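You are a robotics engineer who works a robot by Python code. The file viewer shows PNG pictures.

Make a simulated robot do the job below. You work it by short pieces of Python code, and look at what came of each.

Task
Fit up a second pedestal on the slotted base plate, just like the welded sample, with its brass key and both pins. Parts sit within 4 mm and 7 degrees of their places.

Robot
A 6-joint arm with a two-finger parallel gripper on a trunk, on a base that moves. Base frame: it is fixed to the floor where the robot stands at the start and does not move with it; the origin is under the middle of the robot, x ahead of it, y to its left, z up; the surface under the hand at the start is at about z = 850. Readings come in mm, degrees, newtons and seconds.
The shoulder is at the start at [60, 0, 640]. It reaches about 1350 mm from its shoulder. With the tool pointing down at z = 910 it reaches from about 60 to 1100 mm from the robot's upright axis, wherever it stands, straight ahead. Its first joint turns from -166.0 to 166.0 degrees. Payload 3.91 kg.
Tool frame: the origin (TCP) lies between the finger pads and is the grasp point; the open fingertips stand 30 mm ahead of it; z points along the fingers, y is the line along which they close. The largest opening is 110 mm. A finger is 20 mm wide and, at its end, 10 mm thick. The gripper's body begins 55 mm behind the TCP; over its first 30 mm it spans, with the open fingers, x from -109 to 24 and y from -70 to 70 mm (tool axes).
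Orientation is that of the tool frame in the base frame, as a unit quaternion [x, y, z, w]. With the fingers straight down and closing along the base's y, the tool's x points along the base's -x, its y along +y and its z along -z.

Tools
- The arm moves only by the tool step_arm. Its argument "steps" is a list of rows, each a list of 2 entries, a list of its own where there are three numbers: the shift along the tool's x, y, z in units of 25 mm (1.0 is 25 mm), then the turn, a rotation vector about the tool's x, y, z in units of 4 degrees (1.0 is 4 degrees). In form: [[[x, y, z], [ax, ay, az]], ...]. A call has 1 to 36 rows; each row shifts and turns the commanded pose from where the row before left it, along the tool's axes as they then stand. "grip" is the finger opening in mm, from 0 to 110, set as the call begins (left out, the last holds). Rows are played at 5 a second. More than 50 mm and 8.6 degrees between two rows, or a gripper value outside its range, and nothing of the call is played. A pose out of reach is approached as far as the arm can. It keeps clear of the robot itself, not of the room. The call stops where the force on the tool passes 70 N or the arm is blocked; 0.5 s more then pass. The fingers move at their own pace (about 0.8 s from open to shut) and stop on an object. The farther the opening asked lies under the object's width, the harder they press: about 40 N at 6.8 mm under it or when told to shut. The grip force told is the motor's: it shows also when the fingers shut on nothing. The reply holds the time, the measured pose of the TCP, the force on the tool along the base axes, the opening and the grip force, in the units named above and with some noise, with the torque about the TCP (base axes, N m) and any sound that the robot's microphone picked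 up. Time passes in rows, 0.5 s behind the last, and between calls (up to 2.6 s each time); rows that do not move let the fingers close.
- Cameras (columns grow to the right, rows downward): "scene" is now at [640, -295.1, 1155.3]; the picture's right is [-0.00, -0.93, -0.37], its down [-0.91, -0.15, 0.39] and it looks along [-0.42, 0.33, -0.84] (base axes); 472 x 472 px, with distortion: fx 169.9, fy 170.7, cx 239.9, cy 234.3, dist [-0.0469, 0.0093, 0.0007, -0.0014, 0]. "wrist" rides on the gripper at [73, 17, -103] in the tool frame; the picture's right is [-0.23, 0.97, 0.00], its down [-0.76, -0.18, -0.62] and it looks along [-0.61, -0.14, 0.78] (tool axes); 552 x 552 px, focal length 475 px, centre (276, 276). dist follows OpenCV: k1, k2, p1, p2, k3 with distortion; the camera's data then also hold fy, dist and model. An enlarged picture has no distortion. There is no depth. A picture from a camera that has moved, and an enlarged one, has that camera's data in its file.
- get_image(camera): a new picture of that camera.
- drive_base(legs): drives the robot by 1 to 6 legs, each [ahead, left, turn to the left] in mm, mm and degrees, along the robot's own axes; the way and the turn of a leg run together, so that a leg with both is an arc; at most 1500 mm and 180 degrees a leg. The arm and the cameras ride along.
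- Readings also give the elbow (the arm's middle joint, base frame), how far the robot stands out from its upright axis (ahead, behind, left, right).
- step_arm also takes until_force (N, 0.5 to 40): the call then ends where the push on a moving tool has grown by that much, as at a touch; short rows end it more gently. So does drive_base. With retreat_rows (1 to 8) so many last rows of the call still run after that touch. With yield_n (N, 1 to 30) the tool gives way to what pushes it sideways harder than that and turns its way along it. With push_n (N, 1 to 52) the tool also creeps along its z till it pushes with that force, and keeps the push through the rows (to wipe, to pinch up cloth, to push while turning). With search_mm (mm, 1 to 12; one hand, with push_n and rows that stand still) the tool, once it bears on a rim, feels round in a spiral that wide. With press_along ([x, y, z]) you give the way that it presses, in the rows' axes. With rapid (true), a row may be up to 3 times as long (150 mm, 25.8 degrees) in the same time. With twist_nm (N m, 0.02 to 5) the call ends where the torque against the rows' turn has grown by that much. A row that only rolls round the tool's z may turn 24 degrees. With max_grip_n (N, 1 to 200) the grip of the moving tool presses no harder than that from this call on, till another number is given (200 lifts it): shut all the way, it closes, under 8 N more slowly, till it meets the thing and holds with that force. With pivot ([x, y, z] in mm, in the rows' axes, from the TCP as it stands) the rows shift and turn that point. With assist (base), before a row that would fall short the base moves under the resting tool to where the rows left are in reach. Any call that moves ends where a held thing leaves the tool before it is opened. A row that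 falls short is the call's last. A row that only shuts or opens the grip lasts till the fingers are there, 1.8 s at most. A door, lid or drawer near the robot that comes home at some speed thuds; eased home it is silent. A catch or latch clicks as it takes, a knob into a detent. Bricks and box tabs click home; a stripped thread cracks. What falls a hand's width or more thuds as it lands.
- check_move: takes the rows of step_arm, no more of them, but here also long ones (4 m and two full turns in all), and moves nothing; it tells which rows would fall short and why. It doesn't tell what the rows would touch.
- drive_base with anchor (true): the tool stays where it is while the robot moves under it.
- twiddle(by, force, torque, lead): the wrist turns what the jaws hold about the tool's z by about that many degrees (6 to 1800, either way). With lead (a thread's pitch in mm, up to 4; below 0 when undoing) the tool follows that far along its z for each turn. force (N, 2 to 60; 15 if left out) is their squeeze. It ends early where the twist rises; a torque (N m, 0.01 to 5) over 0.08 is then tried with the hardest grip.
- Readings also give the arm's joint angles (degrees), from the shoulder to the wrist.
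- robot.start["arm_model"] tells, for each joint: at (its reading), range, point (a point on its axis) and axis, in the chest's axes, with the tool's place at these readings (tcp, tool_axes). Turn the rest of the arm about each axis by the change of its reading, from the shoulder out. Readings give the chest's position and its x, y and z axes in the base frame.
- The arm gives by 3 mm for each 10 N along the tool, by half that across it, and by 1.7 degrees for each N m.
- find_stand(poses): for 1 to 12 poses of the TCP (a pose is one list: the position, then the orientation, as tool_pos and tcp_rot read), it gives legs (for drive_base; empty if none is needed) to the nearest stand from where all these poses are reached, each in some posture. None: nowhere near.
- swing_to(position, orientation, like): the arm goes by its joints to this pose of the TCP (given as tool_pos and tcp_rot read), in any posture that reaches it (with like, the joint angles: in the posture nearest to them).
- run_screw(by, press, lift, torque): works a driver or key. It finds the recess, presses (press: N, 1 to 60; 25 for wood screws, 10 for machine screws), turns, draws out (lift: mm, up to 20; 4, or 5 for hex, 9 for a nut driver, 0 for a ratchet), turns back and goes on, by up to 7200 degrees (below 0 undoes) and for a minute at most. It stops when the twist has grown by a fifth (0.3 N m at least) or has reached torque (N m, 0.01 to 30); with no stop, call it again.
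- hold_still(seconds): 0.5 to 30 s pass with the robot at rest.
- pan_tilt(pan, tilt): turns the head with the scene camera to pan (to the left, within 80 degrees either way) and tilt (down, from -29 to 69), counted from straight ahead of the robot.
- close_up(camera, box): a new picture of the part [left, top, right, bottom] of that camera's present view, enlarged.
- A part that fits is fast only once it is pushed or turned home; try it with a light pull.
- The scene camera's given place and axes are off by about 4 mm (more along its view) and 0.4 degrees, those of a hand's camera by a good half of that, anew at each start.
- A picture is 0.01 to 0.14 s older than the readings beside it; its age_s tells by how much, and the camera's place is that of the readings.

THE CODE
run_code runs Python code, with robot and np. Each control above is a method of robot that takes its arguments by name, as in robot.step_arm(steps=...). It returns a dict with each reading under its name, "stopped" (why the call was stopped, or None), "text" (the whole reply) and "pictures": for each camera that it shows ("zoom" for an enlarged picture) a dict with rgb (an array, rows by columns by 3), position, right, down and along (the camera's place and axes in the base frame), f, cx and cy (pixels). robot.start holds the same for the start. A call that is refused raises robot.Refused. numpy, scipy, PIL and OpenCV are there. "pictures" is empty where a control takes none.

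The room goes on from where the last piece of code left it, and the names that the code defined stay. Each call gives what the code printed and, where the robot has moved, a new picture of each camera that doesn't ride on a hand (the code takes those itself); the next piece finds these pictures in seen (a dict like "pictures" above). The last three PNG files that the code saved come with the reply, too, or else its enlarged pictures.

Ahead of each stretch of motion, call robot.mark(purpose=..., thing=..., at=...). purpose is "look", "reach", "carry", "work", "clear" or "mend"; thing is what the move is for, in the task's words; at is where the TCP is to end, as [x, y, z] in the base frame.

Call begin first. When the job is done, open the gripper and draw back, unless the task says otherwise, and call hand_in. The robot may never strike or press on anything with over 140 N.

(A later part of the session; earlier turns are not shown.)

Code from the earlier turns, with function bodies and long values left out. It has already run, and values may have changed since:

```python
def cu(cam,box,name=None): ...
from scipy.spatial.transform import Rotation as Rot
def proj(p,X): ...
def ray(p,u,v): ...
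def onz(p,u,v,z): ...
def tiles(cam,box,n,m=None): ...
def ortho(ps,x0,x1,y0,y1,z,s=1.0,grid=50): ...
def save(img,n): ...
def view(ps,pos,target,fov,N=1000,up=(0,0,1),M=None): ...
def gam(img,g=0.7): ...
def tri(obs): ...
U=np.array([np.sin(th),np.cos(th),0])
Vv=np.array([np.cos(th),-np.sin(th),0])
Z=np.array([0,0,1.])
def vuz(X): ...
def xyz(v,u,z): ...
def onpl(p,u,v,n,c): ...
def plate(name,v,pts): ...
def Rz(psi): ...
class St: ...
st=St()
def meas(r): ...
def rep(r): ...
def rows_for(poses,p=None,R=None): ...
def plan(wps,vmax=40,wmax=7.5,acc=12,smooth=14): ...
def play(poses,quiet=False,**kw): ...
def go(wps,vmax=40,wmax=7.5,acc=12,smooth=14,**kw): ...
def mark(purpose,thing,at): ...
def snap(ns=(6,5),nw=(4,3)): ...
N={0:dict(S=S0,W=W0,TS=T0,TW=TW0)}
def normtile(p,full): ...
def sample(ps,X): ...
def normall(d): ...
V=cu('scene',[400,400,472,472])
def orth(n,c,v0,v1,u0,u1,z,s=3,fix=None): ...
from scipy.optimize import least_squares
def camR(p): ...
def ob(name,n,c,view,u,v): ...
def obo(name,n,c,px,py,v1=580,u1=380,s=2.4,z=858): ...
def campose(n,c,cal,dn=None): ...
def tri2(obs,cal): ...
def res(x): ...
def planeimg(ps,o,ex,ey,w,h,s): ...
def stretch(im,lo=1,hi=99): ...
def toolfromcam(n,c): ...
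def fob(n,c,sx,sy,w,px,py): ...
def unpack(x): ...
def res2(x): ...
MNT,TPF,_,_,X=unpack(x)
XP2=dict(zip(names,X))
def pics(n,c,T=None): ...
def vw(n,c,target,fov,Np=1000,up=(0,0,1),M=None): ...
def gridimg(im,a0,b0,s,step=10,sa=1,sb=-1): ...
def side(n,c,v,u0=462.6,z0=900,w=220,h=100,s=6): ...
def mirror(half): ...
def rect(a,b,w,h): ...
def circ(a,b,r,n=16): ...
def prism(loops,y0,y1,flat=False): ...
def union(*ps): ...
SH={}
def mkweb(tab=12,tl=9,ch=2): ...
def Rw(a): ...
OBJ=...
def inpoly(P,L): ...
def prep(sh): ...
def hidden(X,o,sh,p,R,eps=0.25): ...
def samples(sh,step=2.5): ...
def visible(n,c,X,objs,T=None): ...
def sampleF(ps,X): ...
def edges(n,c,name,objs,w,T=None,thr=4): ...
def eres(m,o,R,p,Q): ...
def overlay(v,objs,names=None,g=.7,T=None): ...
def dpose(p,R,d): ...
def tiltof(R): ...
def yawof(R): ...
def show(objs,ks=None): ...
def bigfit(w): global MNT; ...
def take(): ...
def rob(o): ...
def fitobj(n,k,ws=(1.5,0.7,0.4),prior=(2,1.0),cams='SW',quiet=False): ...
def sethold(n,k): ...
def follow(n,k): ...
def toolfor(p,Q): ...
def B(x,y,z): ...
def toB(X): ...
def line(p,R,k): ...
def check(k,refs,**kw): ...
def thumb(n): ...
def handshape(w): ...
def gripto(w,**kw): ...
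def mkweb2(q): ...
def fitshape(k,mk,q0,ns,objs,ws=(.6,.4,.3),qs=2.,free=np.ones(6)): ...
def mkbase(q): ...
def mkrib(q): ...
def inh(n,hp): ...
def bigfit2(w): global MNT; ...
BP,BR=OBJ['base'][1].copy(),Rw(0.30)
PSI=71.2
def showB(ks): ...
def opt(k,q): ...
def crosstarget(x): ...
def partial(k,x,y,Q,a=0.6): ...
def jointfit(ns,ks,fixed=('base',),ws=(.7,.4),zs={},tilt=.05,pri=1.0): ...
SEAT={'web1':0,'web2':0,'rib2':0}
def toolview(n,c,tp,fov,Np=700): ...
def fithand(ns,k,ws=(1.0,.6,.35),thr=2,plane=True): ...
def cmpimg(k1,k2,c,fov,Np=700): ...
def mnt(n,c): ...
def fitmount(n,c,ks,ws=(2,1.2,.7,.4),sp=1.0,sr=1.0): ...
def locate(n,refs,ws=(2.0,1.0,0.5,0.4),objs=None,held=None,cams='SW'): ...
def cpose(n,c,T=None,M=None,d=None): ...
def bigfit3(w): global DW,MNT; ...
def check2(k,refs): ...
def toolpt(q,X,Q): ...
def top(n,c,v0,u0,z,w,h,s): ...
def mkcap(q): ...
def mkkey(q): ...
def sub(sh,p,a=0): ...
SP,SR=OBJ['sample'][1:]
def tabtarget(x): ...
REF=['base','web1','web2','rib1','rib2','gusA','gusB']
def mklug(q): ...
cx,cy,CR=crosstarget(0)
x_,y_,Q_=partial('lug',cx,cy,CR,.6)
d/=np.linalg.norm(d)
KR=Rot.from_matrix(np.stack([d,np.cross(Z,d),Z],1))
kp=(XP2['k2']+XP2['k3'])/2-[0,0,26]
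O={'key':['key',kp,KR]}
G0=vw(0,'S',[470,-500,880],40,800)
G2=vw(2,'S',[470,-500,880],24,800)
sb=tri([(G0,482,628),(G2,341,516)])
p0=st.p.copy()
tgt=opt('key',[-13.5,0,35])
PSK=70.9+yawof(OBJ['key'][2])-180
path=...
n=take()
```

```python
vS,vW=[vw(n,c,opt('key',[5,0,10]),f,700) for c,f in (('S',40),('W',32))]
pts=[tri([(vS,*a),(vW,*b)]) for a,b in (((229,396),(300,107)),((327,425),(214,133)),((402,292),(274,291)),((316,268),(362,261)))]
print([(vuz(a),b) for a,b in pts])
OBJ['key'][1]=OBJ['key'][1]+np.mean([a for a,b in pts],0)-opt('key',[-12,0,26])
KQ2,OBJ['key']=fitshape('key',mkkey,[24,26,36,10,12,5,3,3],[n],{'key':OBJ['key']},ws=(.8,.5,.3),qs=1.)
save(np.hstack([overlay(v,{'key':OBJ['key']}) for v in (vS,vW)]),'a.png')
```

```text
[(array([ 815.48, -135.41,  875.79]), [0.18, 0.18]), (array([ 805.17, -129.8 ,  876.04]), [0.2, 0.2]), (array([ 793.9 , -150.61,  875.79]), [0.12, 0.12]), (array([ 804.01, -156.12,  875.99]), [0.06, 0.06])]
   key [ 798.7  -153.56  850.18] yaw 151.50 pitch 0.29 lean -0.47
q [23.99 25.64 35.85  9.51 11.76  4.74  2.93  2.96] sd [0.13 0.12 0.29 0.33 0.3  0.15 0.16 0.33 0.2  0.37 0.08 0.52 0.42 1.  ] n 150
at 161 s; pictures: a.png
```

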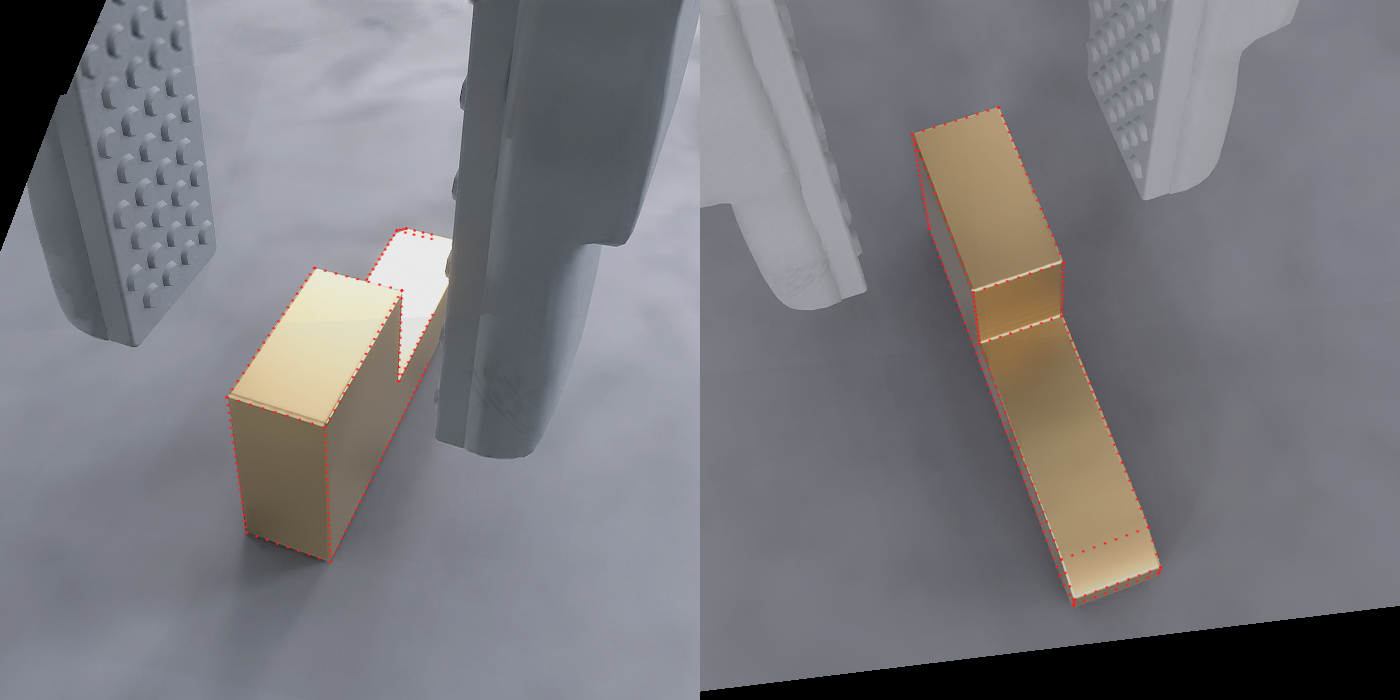

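```python
SH['key']=mkkey([24,25.9,35.9,9.85,11.8,4.8,2.95,3]); OBJ['key'][1]=OBJ['key'][1]-[0,0,.25]
tgt=opt('key',[-13.5,0,35]); PSK=70.9+yawof(OBJ['key'][2])-180
r=go([(tgt,Rz(PSK))],vmax=9,acc=4,until_force=6)
assert not r['stopped']
r=gripto(0)
assert 9<r['width']<14
n=take(); st.p,st.R=TPF[n]; fitobj(n,'key',ws=(2,1,.6,.4),prior=(2,.5)); sethold(n,'key'); fithand([n],'key'); nk=n
KR=Rw(yawof(OBJ['lug'][2])-90)
def keypos(gap,dz=0,dy=0): return opt('lug',[0,0,80.65])+KR.apply([-3-gap,dy,dz])   # gap between head and lug
pf,Rf=toolfor(keypos(0),KR); ph,_=toolfor(keypos(46,8),KR)
mark('carry','brass key',pf)
p0=st.p.copy()
path=plan([(p0+[0,0,70],None),(np.r_[(p0+(ph-p0)*.3)[:2],1005],Rz(PSK+10)),(np.r_[B(78,-55,0)[:2],1005],Rf),(ph+BR.apply([6,0,14]),Rf),(ph,Rf)],vmax=36,wmax=7,acc=7,smooth=18)
r=play(path+path[-1:])
n=check2('key',REF); N[n]['keep']=True
fithand([n],'key')
jointfit([n],['cap1','cap2','lug'],fixed=('base','web1','web2'),zs=SEAT,ws=(.7,.4),tilt=.3); follow(n,'key')
def keyrep():
    lp,lq=opt('lug',[0,0,85.65]),OBJ['lug'][2]*Rot.from_euler('z',-90,degrees=True)
    print('key vs hole: tip',lq.inv().apply(opt('key',[36,0,5])-lp),'head',lq.inv().apply(opt('key',[0,0,5])-lp),'rot',(lq.inv()*OBJ['key'][2]).as_rotvec(degrees=True))
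keyrep()
save(overlay(vw(n,'W',B(20,0,90),50,1000),OBJ),'w.png')
save(overlay(vw(n,'S',B(40,0,90),70,1000),OBJ),'s.png')
```

```text
t 163.1 pos [ 716.2 -396.9  886.6] vuz [ 806.65 -140.7   886.6 ] cmd-meas [-1.17 -0.98 -1.74] yaw 42.56 lean v,u [ 0.32 -0.03] F(vuz) [ 0.1  -0.28  0.3 ] M [0.02 0.01 0.02] w 34.0 gf 0.0 stopped None
   | joints allow a turn about the tool's z of: [240.0, -90.0]
t 163.7 pos [ 718.7 -397.1  886.3] vuz [ 809.07 -140.07  886.3 ] cmd-meas [-3.6  -1.61 -1.44] yaw 42.56 lean v,u [-0.1  -0.24] F(vuz) [-0.48  0.79  0.5 ] M [0.01 0.   0.  ] w 11.1 gf 39.8 stopped None
   | mean force: [-0.1, 0.16, 0.36]
   | joints allow a turn about the tool's z of: [240.0, -90.0]
snap 24.2 s; spread S [0. 0. 0.] W [0. 0. 0.]
   key [ 802.2  -152.78  849.97] yaw 151.45 pitch 0.64 lean -0.42
       n {(53, 'S'): 10, (53, 'W'): 59} med 0.06 sd [0.13 0.12 0.16 0.35 0.34 0.23]
in hand [14.29  0.03 36.39] [179.56   0.39   0.21]
in hand [14.32 -0.06 36.39] [179.97   0.46   0.09] {(53, 'S'): 12, (53, 'W'): 59} sd [0.18 0.06 0.18 0.11 0.44 0.1 ]
t 169.4 pos [435.8  55.3 984.3] vuz [393.71 194.86 984.3 ] cmd-meas [0.06 0.47 0.27] yaw 70.88 lean v,u [-0.04  0.73] F(vuz) [ 0.41  0.35 -1.1 ] M [-0.02  0.02 -0.02] w 11.1 gf 40.3 stopped None
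   | joints allow a turn about the tool's z of: [230.0, -110.0]
snap 28.2 s; spread S [0. 0. 0.] W [0. 0. 0.]
loc 54 [393.62 194.81 983.77] yaw 70.85 lean [0.01 0.72] vis-read [-0.1  -0.05 -0.53] [-0.01 -0.05 -0.03] {'S': (539, 0.11), 'W': (258, 0.13)}
   key in base frame [49.2   0.1  87.75] yaw 179.56 pitch -0.27 lean -0.02
in hand [14.26 -0.05 35.93] [179.98  -0.15   0.07] {(54, 'S'): 12, (54, 'W'): 63} sd [0.17 0.06 0.16 0.11 0.41 0.1 ]
  cap1 in base frame [46.58  0.19 70.02] yaw -0.23 pitch 0.15 lean 0.05
  cap2 in base frame [-46.22   0.87  70.  ] yaw 0.10 pitch 0.17 lean -0.09
   lug in base frame [ 0.18  0.19 -0.01] yaw -90.32 pitch 0.12 lean 0.03
   counts {'cap1': 184, 'cap2': 54, 'lug': 107, 'base': 91, 'web1': 76, 'web2': 134}
key vs hole: tip [-12.91  -0.09   7.06] head [-48.91  -0.05   7.62] rot [-0.13  0.88 -0.05]
at 169 s; pictures: scene, w.png, s.png
```

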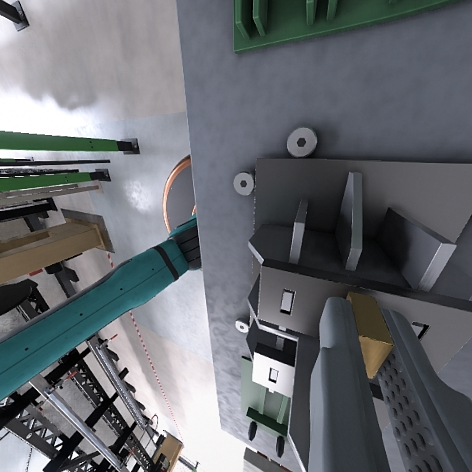

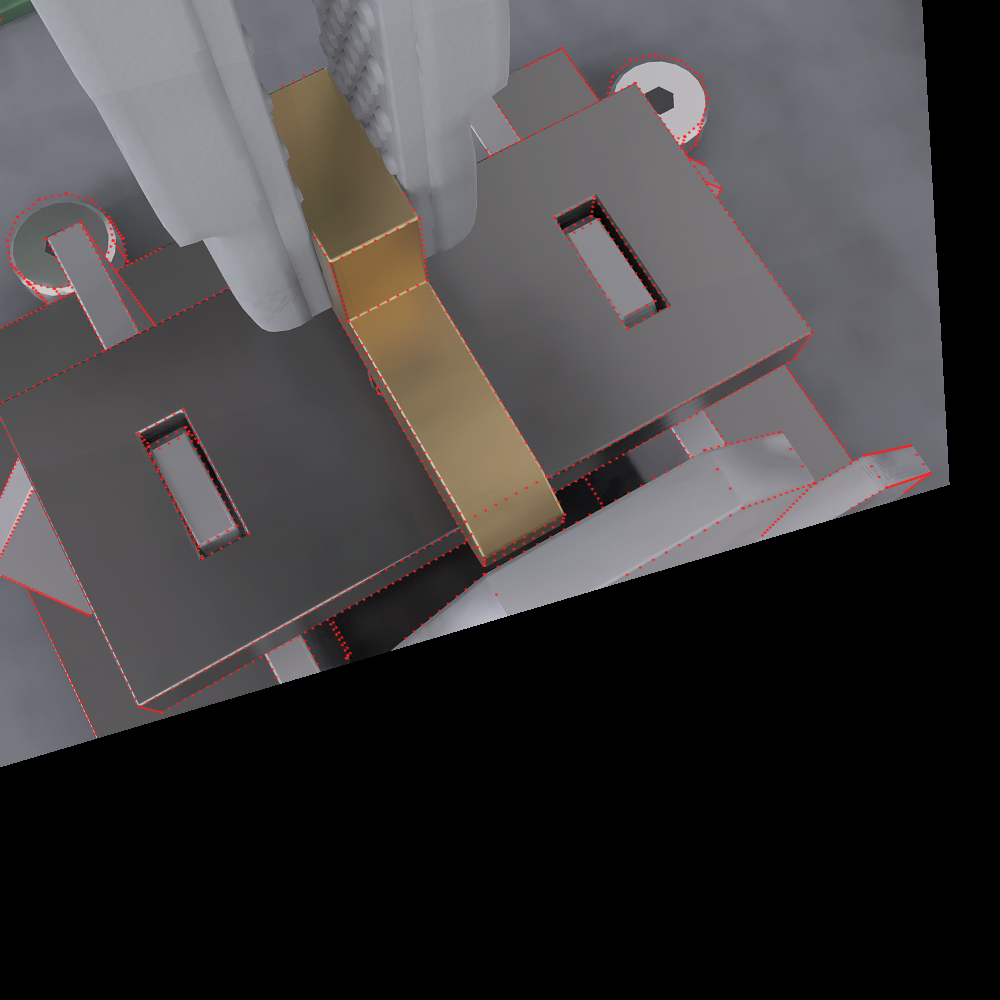

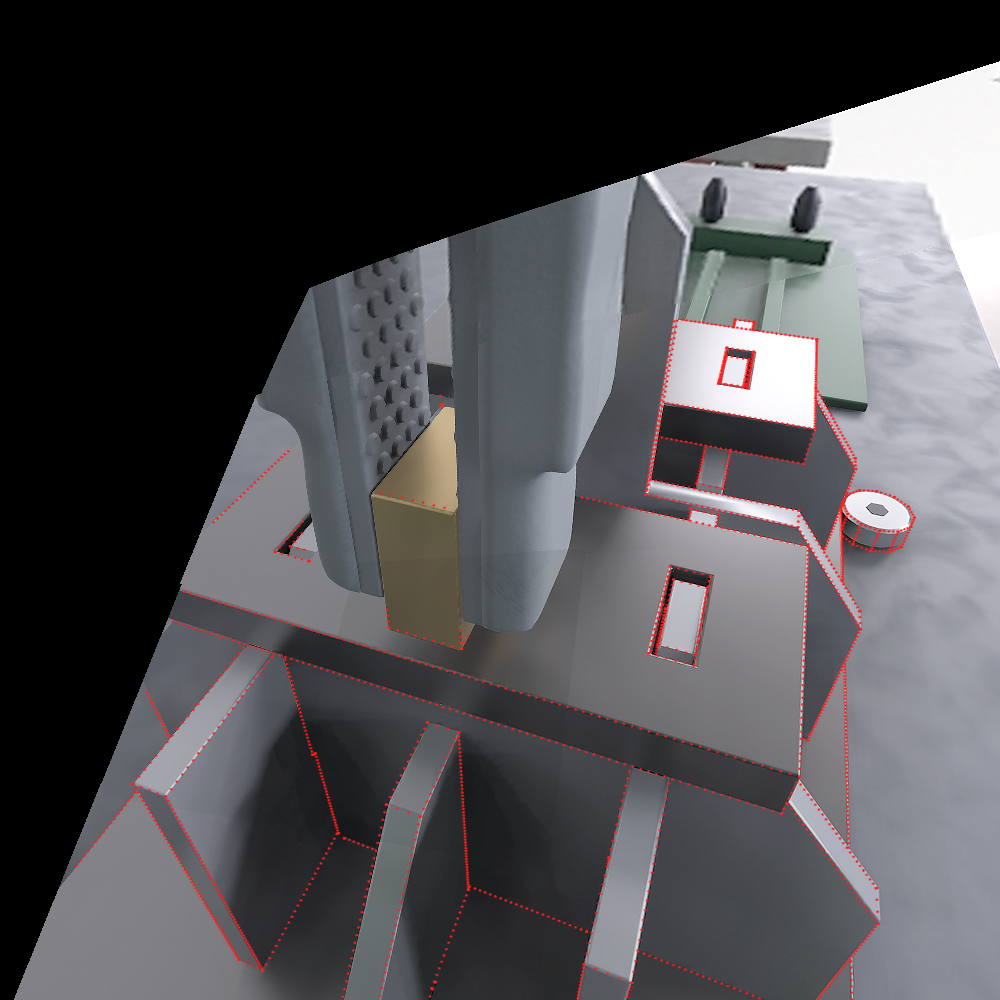

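```python
fithand([nk,n],'key',ws=(.5,.35)); keyrep()
KR=Rw(yawof(OBJ['lug'][2])-90)
Q_=Rot.from_rotvec((KR*OBJ['key'][2].inv()).as_rotvec()*.7)*OBJ['key'][2]
p,R=toolfor(keypos(39.5,0.7),Q_)
r=play(line(p,R,3)+[(p,R)],until_force=5)
n=check2('key',REF); keyrep(); thumb(n)
```

```text
in hand [14.24 -0.04 36.07] [179.97  -0.14   0.09] {(53, 'S'): 12, (53, 'W'): 58, (54, 'S'): 12, (54, 'W'): 62} sd [0.15 0.05 0.14 0.11 0.35 0.09]
key vs hole: tip [-12.93  -0.11   6.93] head [-48.93  -0.07   7.47] rot [-0.14  0.86 -0.08]
t 170.5 pos [433.7  49.1 977.7] vuz [393.76 188.31 977.7 ] cmd-meas [-0.13  0.23 -0.8 ] yaw 71.04 lean v,u [0.45 0.24] F(vuz) [-0.19 -0.07 -1.6 ] M [ 0.05 -0.02  0.03] w 11.1 gf 40.8 stopped None
   | joints allow a turn about the tool's z of: [230.0, -110.0]
snap 30.3 s; spread S [0. 0. 0.] W [0. 0. 0.]
loc 55 [393.99 188.18 977.33] yaw 70.89 lean [0.46 0.25] vis-read [ 0.23 -0.13 -0.37] [ 0.01 -0.   -0.15] {'S': (492, 0.1), 'W': (314, 0.08)}
   key in base frame [42.35 -0.51 81.75] yaw 179.60 pitch -0.39 lean 0.43
key vs hole: tip [-6.19  0.55  0.86] head [-42.19   0.6    1.08] rot [ 0.32  0.36 -0.08]
at 170 s; pictures: scene, w.png
```

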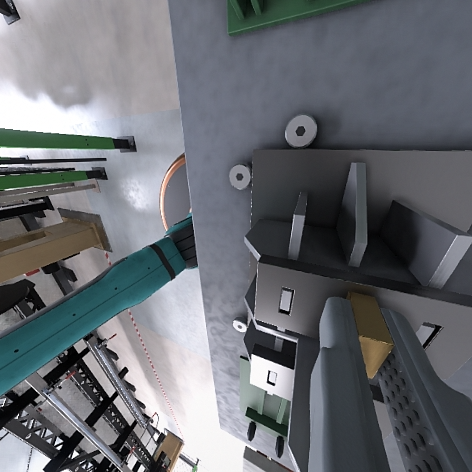

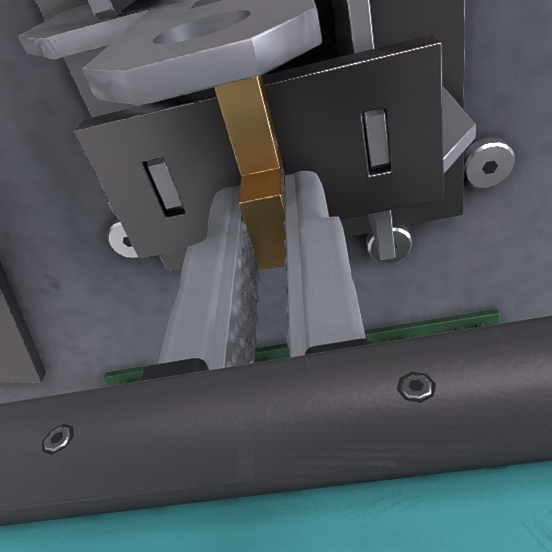

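```python
Q_=OBJ['key'][2]
mark('work','brass key',toolfor(keypos(0),Q_)[0])
r=play([toolfor(keypos(g,dz,dy),Q_) for g,dz,dy in ((38.3,.6,.1),(37.2,.4,.05),(36,.4,.05),(34.5,.4,.05),(32.5,.35,.05),(30,.3,.05),(27,.3,.05))],until_force=4)
n=check2('key',REF); keyrep(); thumb(n)
```

```text
t 172.3 pos [429.8  38.4 977.3] vuz [393.57 176.92 977.3 ] cmd-meas [-0.16 -0.96 -0.78] yaw 71.04 lean v,u [0.45 0.24] F(vuz) [0.92 0.11 0.1 ] M [ 0.01 -0.01  0.02] w 11.1 gf 39.4 stopped None
   | joints allow a turn about the tool's z of: [230.0, -100.0]
snap 28.2 s; spread S [0. 0. 0.] W [0. 0. 0.]
loc 56 [392.85 176.25 976.29] yaw 70.89 lean [0.44 0.21] vis-read [-0.72 -0.67 -1.01] [-0.03  0.01 -0.15] {'S': (493, 0.11), 'W': (373, 0.08)}
   key in base frame [30.4   0.7  80.72] yaw 179.59 pitch -0.35 lean 0.42
key vs hole: tip [ 5.76 -0.6  -0.13] head [-30.24  -0.54   0.06] rot [ 0.3   0.32 -0.09]
at 172 s; pictures: scene, w.png
```

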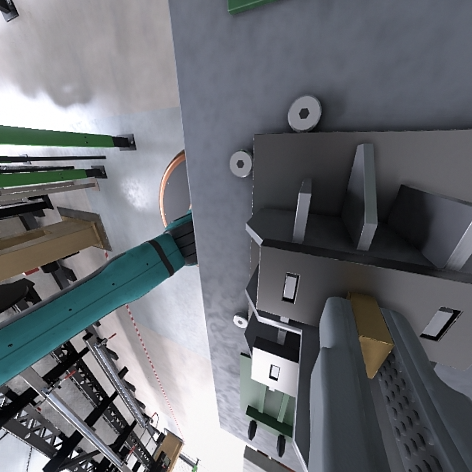

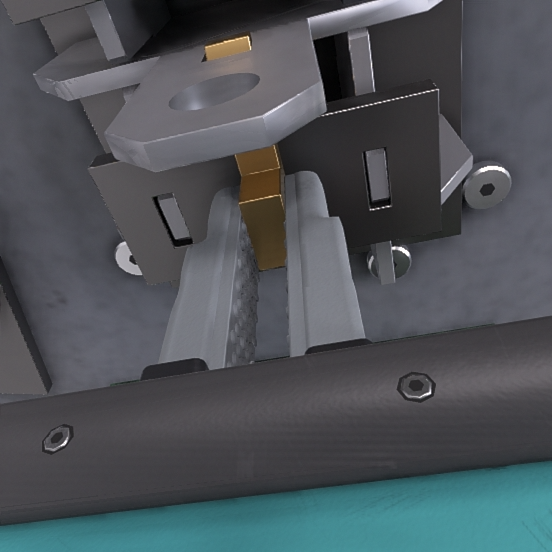

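```python
Q_=OBJ['key'][2]
r=play([toolfor(keypos(g,.15,-.25),Q_) for g in (23,18.5,14,10,6.5,4,2.2,1,0,-.6)],until_force=5)
n=check2('key',REF); keyrep(); N[n]['keep']=True
jointfit([n],['cap1','cap2','lug','key'],fixed=('base','web1','web2'),zs=SEAT,ws=(.7,.4),tilt=.3); keyrep()
save(overlay(vw(n,'W',B(0,0,90),55,1000),OBJ),'w.png')
```

```text
t 174.5 pos [419.9  12.1 977. ] vuz [392.82 148.83 977.  ] cmd-meas [ 0.29 -0.45 -0.64] yaw 70.88 lean v,u [ 0.35 -0.11] F(vuz) [-0.14  1.01 -0.4 ] M [-0.06 -0.01 -0.01] w 11.1 gf 39.6 stopped None
   | joints allow a turn about the tool's z of: [240.0, -100.0]
snap 27.2 s; spread S [0. 0. 0.] W [0. 0. 0.]
loc 57 [392.78 148.79 976.25] yaw 70.90 lean [ 0.39 -0.02] vis-read [-0.04 -0.04 -0.75] [ 0.09 -0.05  0.02] {'S': (496, 0.1), 'W': (420, 0.11)}
   key in base frame [ 2.79  0.94 80.73] yaw 179.60 pitch -0.12 lean 0.37
key vs hole: tip [33.35 -0.68  0.04] head [-2.65 -0.63  0.09] rot [ 0.25  0.09 -0.07]
  cap1 in base frame [46.61  0.25 70.01] yaw -0.20 pitch 0.04 lean -0.01
  cap2 in base frame [-46.04   0.91  70.01] yaw 0.14 pitch 0.20 lean 0.14
   lug in base frame [ 0.27  0.27 -0.  ] yaw -90.33 pitch 0.13 lean 0.38
   key in base frame [ 2.41  0.91 80.49] yaw 179.46 pitch 0.74 lean 0.18
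   counts {'cap1': 160, 'cap2': 90, 'lug': 255, 'key': 43, 'base': 64, 'web1': 68, 'web2': 152}
key vs hole: tip [33.22 -0.61  0.53] head [-2.77 -0.48 -0.18] rot [ 0.05 -1.12 -0.21]
at 175 s; pictures: scene, w.png
```

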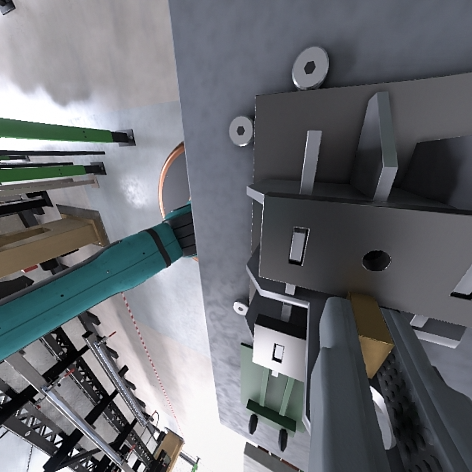

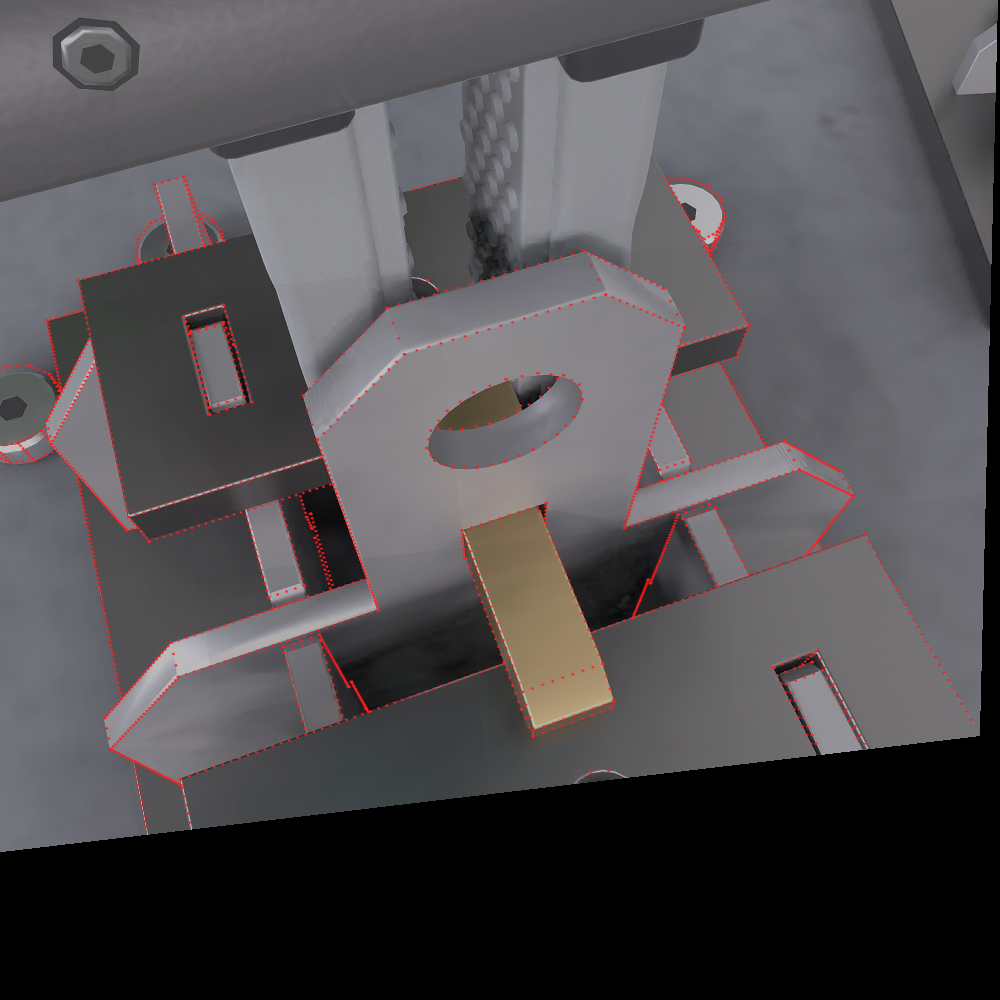

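```python
def billboard(n,c,X,w=30,h=60,s=10):
    o=cpose(n,c)[0]; d=X-o; d[2]=0; d/=np.linalg.norm(d); ex=np.cross(d,Z)
    return gridimg(gam(planeimg(pics(n,c),X,ex,-Z,w,h,s)),0,X[2],s,5)
ims=[billboard(k,'S',xyz(v,-262,890),s=8) for v in (336,396) for k in (0,1)]+[billboard(33,'S',SP+SR.apply([-46,0,95]),s=8)]
save(np.hstack(ims),'a.png')
o,R=cpose(2,'S'); Vf=dict(V,position=o,right=R[:,0],down=R[:,1],along=R[:,2])
save(planeimg([Vf],xyz(614,-320,915),-U,-Z,220,110,4),'b.png')
```

```text
at 175 s; pictures: a.png, b.png
```

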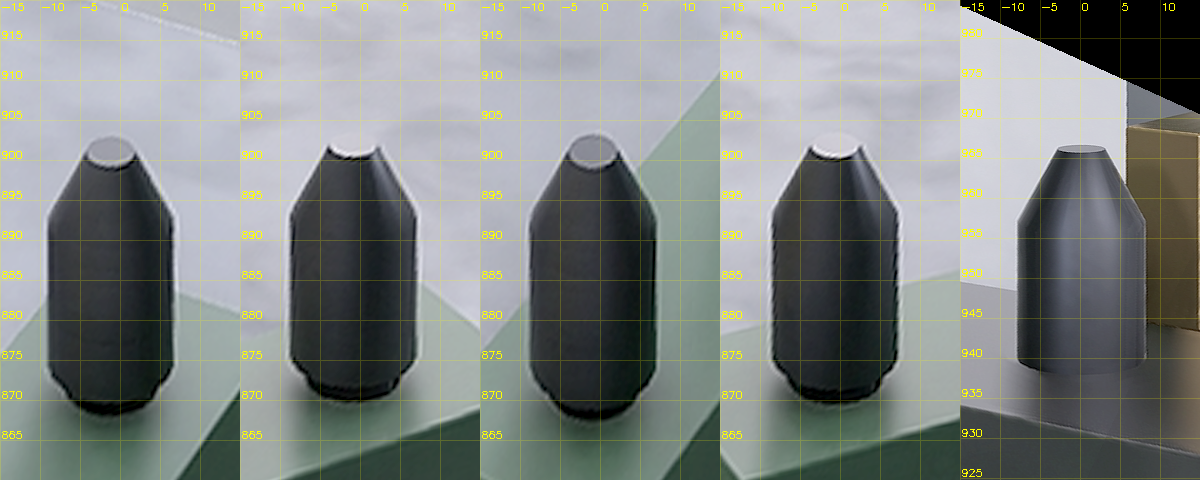

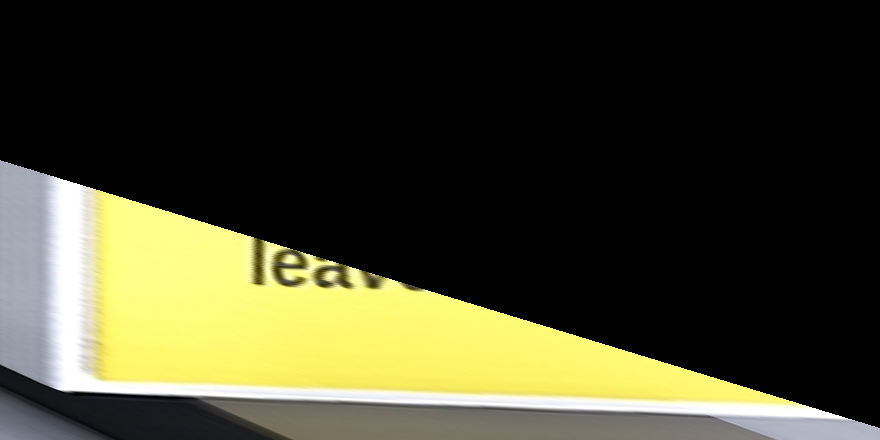

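```python
def bbray(k,X,a,z):
    o=cpose(k,'S')[0]; d=X-o; d[2]=0; d/=np.linalg.norm(d); P=X+a*np.cross(d,Z); P[2]=z; return o,(P-o)/np.linalg.norm(P-o)
def trir(rs):
    A=sum(np.eye(3)-np.outer(d,d) for o,d in rs); b=sum((np.eye(3)-np.outer(d,d))@o for o,d in rs); return np.linalg.solve(A,b)
PINTOP=[trir([bbray(0,xyz(336,-262,890),-1.1,901),bbray(1,xyz(336,-262,890),-.8,901.6)]),trir([bbray(0,xyz(396,-262,890),-.9,901.1),bbray(1,xyz(396,-262,890),-.6,901.7)])]
print(vuz(PINTOP))
mark('clear','brass key',st.p+[0,0,76])
r=gripto(38)
p0=st.p.copy()
r=go([(p0+BR.apply([5,0,14]),None),(p0+BR.apply([6,0,76]),Rz(PSI))],vmax=30,acc=9,smooth=8)
n=take(); locate(n,REF); N[n]['keep']=True
jointfit([n],['cap1','cap2','lug','key'],fixed=('base','web1','web2'),zs=SEAT,ws=(.7,.4),tilt=.3); keyrep()
uv,_=proj(N[n]['S'],np.array([xyz(614,u,z) for u in(-225,-420) for z in (865,962)])); print(uv)
c=np.clip(uv.mean(0),40,432); Vs=cu('scene',[c[0]-40,c[1]-40,c[0]+40,c[1]+40])
o,R=cpose(n,'S'); Vf=dict(Vs,position=o,right=R[:,0],down=R[:,1],along=R[:,2])
save(planeimg([Vf],xyz(614,-320,915),-U,-Z,220,110,4),'b.png'); thumb(n)
```

```text
[[ 336.35 -263.04  901.09]
 [ 396.35 -262.82  901.22]]
t 175.1 pos [419.5  12.5 976.3] vuz [392.32 149.08 976.3 ] cmd-meas [ 0.43 -0.5  -0.09] yaw 70.88 lean v,u [ 0.28 -0.2 ] F(vuz) [ 0.51 -0.25 -0.4 ] M [-0.02 -0.04  0.02] w 38.2 gf 0.1 stopped None
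   | mean force: [-0.08, -0.06, 0.13]
   | joints allow a turn about the tool's z of: [240.0, -100.0]
t 176.8 pos [ 422.4   17.2 1051. ] vuz [ 393.52  154.47 1051.  ] cmd-meas [-0.81  0.11  1.21] yaw 70.88 lean v,u [-0.13 -0.19] F(vuz) [-0.12 -0.89  0.7 ] M [-0.   -0.05  0.01] w 38.2 gf 0.0 stopped None
   | joints allow a turn about the tool's z of: [240.0, -100.0]
snap 24.3 s; spread S [0. 0. 0.] W [0. 0. 0.]
loc 58 [ 393.64  154.41 1051.72] yaw 70.89 lean [-0.16 -0.05] vis-read [ 0.13 -0.06  0.72] [0.14 0.02 0.02] {'S': (767, 0.1), 'W': (466, 0.07)}
  cap1 in base frame [46.62  0.2  70.01] yaw -0.23 pitch 0.09 lean -0.09
  cap2 in base frame [-46.1    0.93  70.01] yaw 0.30 pitch 0.09 lean -0.13
   lug in base frame [ 0.16  0.18 -0.01] yaw -90.32 pitch 0.16 lean 0.33
   key in base frame [ 2.45  0.9  80.15] yaw -180.24 pitch 0.31 lean -0.01
   counts {'cap1': 235, 'cap2': 94, 'lug': 311, 'key': 91, 'base': 116, 'web1': 163, 'web2': 136}
key vs hole: tip [33.2  -0.45 -0.1 ] head [-2.79 -0.5  -0.51] rot [-0.16 -0.64  0.08]
[[411.76 426.57]
 [463.36 546.51]
 [374.62 459.77]
 [398.31 554.86]]
at 177 s; pictures: scene, b.png, w.png
```

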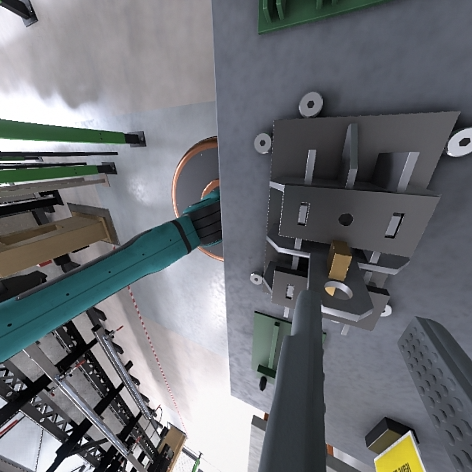

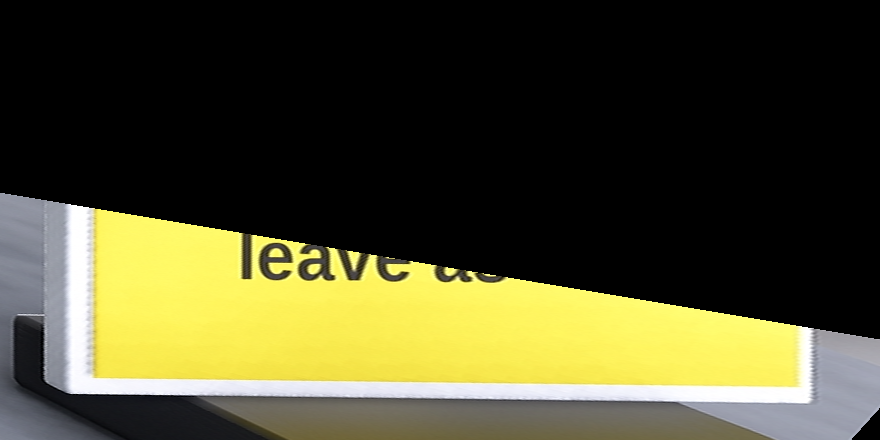

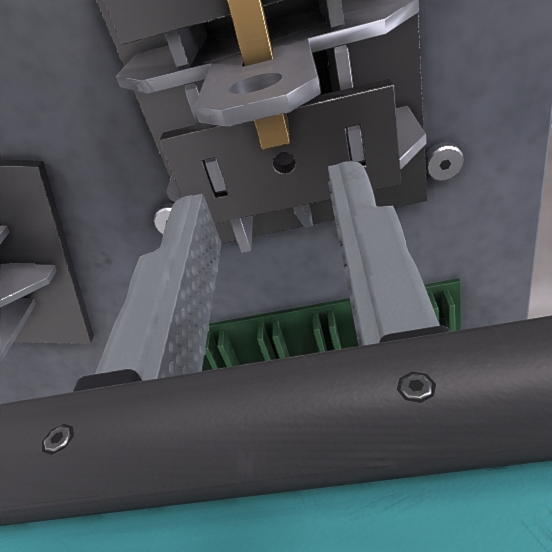

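```python
SEAT['key']=80.1; REF.append('key')
PL=dict(r=8,h=17.5,H=26.7,rt=3.1,rs=5,L=3)
def pinshape(oc=None):
    body=[prism([circ(0,0,r*.93,14)],a,b,True) for r,a,b in ((PL['r'],0.3,PL['h']),(PL['rs'],-PL['L']+.3,0),(5.3,PL['h'],21.5),(PL['rt'],21.5,PL['H']-.3))]
    sh=union(*body); E=[]
    if oc is not None:
        for (r0,z0),(r1,z1) in (((PL['r'],0),(PL['r'],PL['h'])),((PL['r'],PL['h']),(PL['rt'],PL['H'])),((PL['rs'],-PL['L']),(PL['rs'],0))):
            k=(r1-r0)/(z1-z0); rc=r0+k*(oc[2]-z0); D=np.hypot(*oc[:2])
            if abs(rc)<D*.9:
                for s in(-1,1):
                    a=np.arctan2(oc[1],oc[0])+s*np.arccos(rc/D); e=np.array([np.cos(a),np.sin(a),0]); E.append((r0*e+z0*Z,r1*e+z1*Z))
        for r,z,m in ((PL['rt'],PL['H'],7),(PL['r'],0,18)):
            for a in np.arange(m)*2*np.pi/m:
                e=np.array([np.cos(a),np.sin(a),0]); t=np.cross(Z,e); E.append((r*e+z*Z-1.3*t,r*e+z*Z+1.3*t))
        sh['E']=np.array(E)
    return sh
SH['pin']=pinshape()
def pinobjs(n,c,k):
    o=cpose(n,c)[0]; SH['pinv']=pinshape(OBJ[k][2].inv().apply(o-OBJ[k][1])); O=dict(OBJ); O[k]=['pinv']+list(OBJ[k][1:]); return O
def fitpin(n,k,ws=(2,1,.5,.35),tp=.3):
    p0,Q0=OBJ[k][1:]
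    for w in ws:
        Ms={c:edges(n,c,k,pinobjs(n,c,k),w,thr=2) for c in 'SW'}; Ms={a:v for a,v in Ms.items() if v is not None}
        def f(x):
            p,Q=dpose(*OBJ[k][1:],x)
            return np.concatenate([rob(eres(m,*cpose(n,c),p,Q)/np.hypot(m[:,9],w*.2)) for c,m in Ms.items()]+[(p-p0)/3,(Q*Q0.inv()).as_rotvec(degrees=True)/[tp,tp,.01]])
        s=least_squares(f,np.zeros(6)); OBJ[k][1:]=dpose(*OBJ[k][1:],s.x)
    show(OBJ,[k]); print('      ',{c:(len(m),round(float(np.median(abs(eres(m,*cpose(n,c),*OBJ[k][1:])))),2)) for c,m in Ms.items()},np.sqrt(np.diag(np.linalg.inv(s.jac.T@s.jac))))
def pinpic(n,k,also=(),z=8): save(np.hstack([overlay(vw(n,c,opt(k,[0,0,z]),f,700),pinobjs(n,c,k),[k]+list(also),g=.6) for c,f in (('S',36),('W',26))]),'a.png')
OBJ['pin1']=['pin',PINTOP[1]-[0,0,26.7],BR]; OBJ['pin2']=['pin',PINTOP[0]-[0,0,26.7],BR]
tgt=opt('pin1',[0,0,33.5]); p0=st.p.copy()
mark('reach','first pin',tgt)
path=plan([(p0+BR.apply([-130,0,0]),Rz(PSI)),(tgt+[0,0,85],None),(tgt+[0,0,31],None)],vmax=40,acc=8,smooth=25)
r=play(path+path[-1:])
n=take(); st.p,st.R=TPF[n]; N[n]['keep']=True
fitpin(n,'pin1'); fitpin(n,'pin2'); pinpic(n,'pin1')
```

```text
t 180.8 pos [ 290.8 -377.9  938.9] vuz [ 398.45 -261.94  938.9 ] cmd-meas [-2.1  -0.88  0.12] yaw 71.45 lean v,u [0.16 0.03] F(vuz) [-0.71  0.81 -0.2 ] M [-0.02  0.03 -0.02] w 38.2 gf 0.0 stopped None
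   | joints allow a turn about the tool's z of: [300.0, -40.0]
snap 24.2 s; spread S [0. 0. 0.] W [0. 0. 0.]
  pin1 [ 394.96 -262.06  873.95] yaw 0.30 pitch -0.05 lean -0.10
       {'S': (36, 0.1), 'W': (29, 0.06)} [0.07 0.12 0.21 0.27 0.24 0.01]
  pin2 [ 334.89 -262.44  873.8 ] yaw 0.30 pitch -0.08 lean 0.07
       {'S': (36, 0.08), 'W': (36, 0.07)} [0.08 0.11 0.17 0.26 0.24 0.01]
at 181 s; pictures: scene, a.png
```

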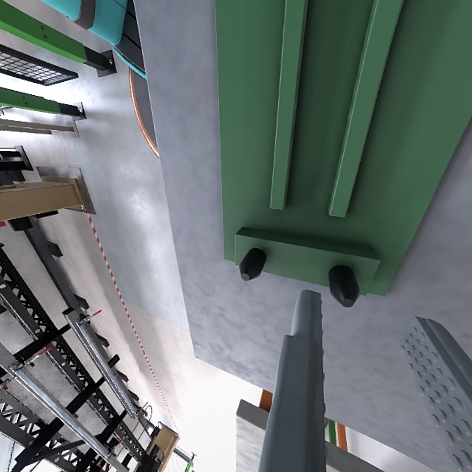

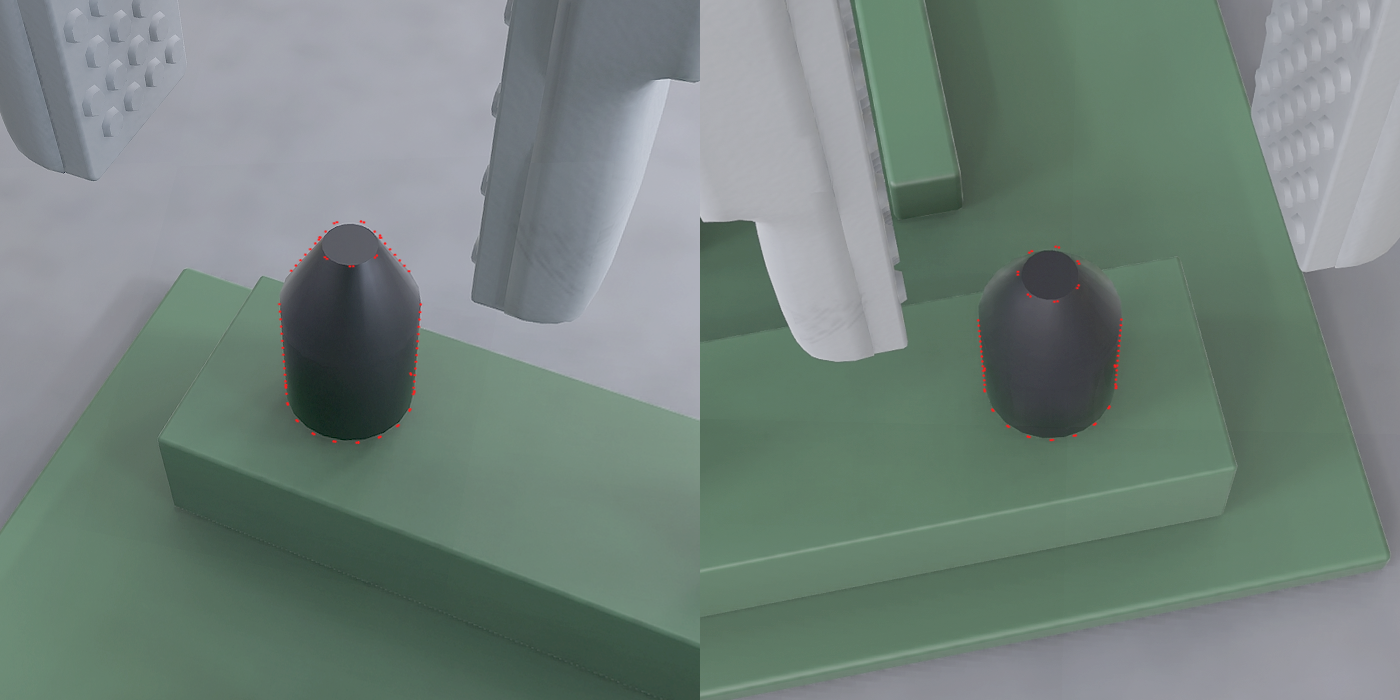

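```python
PL.update(r=7.95,h=17,H=26,rt=3); SH['pin']=pinshape()
fitpin(n,'pin1',ws=(.6,.35)); fitpin(n,'pin2',ws=(.6,.35))
tgt=opt('pin1',[0,0,33])
r=go([(tgt+[0,0,14],Rz(PSI)),(tgt,None)],vmax=9,acc=4,smooth=6,until_force=6)
assert not r['stopped']
r=gripto(0)
assert 12<r['width']<18
n=take(); st.p,st.R=TPF[n]; fitpin(n,'pin1',tp=1); sethold(n,'pin1'); pinpic(n,'pin1')
```

```text
pin1 [ 394.96 -262.08  874.37] yaw 0.30 pitch -0.09 lean -0.11
       {'S': (36, 0.02), 'W': (29, 0.03)} [0.07 0.1  0.14 0.25 0.23 0.01]
  pin2 [ 334.9  -262.43  874.31] yaw 0.30 pitch -0.13 lean 0.02
       {'S': (36, 0.03), 'W': (36, 0.03)} [0.07 0.09 0.12 0.24 0.23 0.01]
t 182.8 pos [ 287.8 -377.1  907.4] vuz [ 395.35 -262.17  907.4 ] cmd-meas [-0.45  0.14 -0.03] yaw 71.45 lean v,u [0.16 0.03] F(vuz) [ 0.13 -0.06  0.  ] M [0.01 0.   0.05] w 38.2 gf 0.1 stopped None
   | joints allow a turn about the tool's z of: [300.0, -40.0]
t 183.4 pos [ 288.1 -377.5  907.4] vuz [ 395.76 -262.45  907.4 ] cmd-meas [-0.87  0.42 -0.03] yaw 71.45 lean v,u [-0.53  0.24] F(vuz) [ 0.35 -0.41  0.9 ] M [ 0.01 -0.01  0.02] w 14.5 gf 39.9 stopped None
   | mean force: [-0.15, 0.0, 0.5]
   | joints allow a turn about the tool's z of: [300.0, -40.0]
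snap 24.5 s; spread S [0. 0. 0.] W [0. 0. 0.]
  pin1 [ 395.69 -261.53  874.48] yaw 0.30 pitch 0.04 lean 0.16
       {'S': (22, 0.04), 'W': (19, 0.04)} [0.13 0.15 0.12 0.47 0.44 0.01]
in hand [-0.78 -0.24 32.92] [ 179.63   -0.2  -179.75]
at 183 s; pictures: scene, a.png
```

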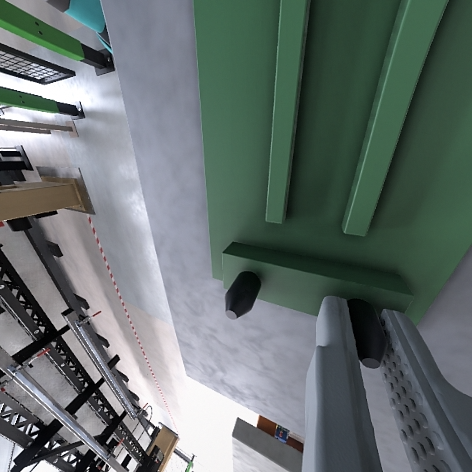

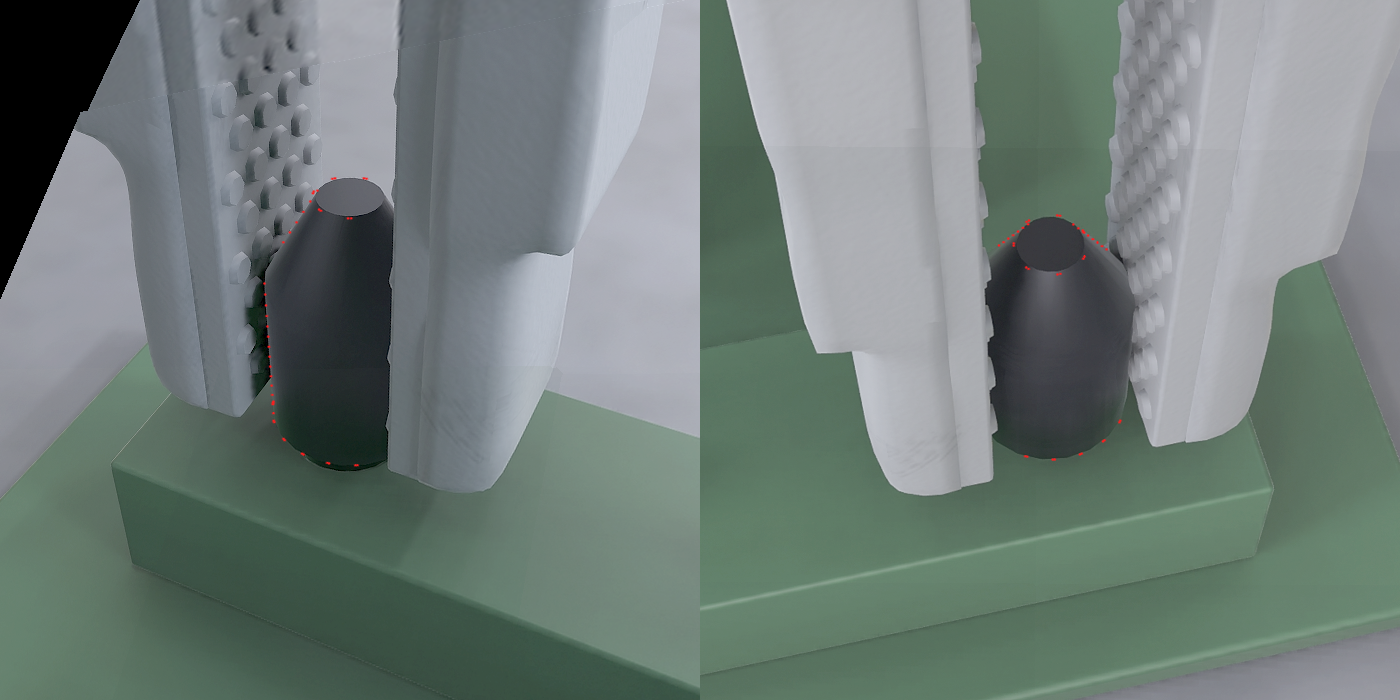

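```python
st.hR=Rz(PSI).inv()*BR
pf,Rf=toolfor(opt('cap1',[0,0,10]),BR)
mark('carry','first pin',pf)
p0=st.p.copy(); R_=st.R
first=[(p0+[0,0,z],R_) for z in (3,8,15,24)]
sv=st.p; st.p=first[-1][0]
path=plan([(p0+[0,0,60],None),(np.r_[B(-110,0,0)[:2],1074],Rf),(np.r_[pf[:2],1074],None),(pf+[0,0,34],Rf)],vmax=36,wmax=7,acc=9,smooth=16)
st.p=sv
r=play(first+path+path[-1:])
n=check2('pin1',REF); N[n]['keep']=True
fitpin(n,'pin1',tp=1); sethold(n,'pin1'); showB(['pin1','cap1']); pinpic(n,'pin1',['cap1'],-5)
save(np.hstack([billboard(n,c,opt('pin1',[0,0,0]),s=12,h=70) for c in 'SW']),'b.png')
```

```text
t 188.7 pos [ 431.2   39.  1004.1] vuz [ 394.7   177.95 1004.1 ] cmd-meas [-1.38 -0.37  2.28] yaw 70.72 lean v,u [ 0.33 -0.52] F(vuz) [ 0.88  0.52 -0.8 ] M [ 0.02 -0.02  0.01] w 14.4 gf 39.6 stopped None
   | joints allow a turn about the tool's z of: [230.0, -100.0]
snap 24.3 s; spread S [0. 0. 0.] W [0. 0. 0.]
loc 61 [ 394.41  176.99 1004.11] yaw 70.83 lean [ 0.38 -0.4 ] vis-read [-0.29 -0.96  0.01] [ 0.12 -0.05  0.12] {'S': (617, 0.1), 'W': (409, 0.07)}
  pin1 in base frame [ 45.78  -1.09 111.74] yaw -0.37 pitch -0.40 lean -0.38
  pin1 [394.8  177.6  971.21] yaw -0.07 pitch -0.51 lean -0.60
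       {'S': (21, 0.03), 'W': (18, 0.03)} [0.13 0.15 0.11 0.47 0.43 0.01]
in hand [-0.84 -0.17 32.9 ] [ 179.78   -0.12 -180.  ]
  pin1 in base frame [ 45.84  -1.02 111.75] yaw -0.37 pitch -0.51 lean -0.60
  cap1 in base frame [46.62  0.2  70.01] yaw -0.23 pitch 0.09 lean -0.09
at 189 s; pictures: scene, a.png, b.png
```

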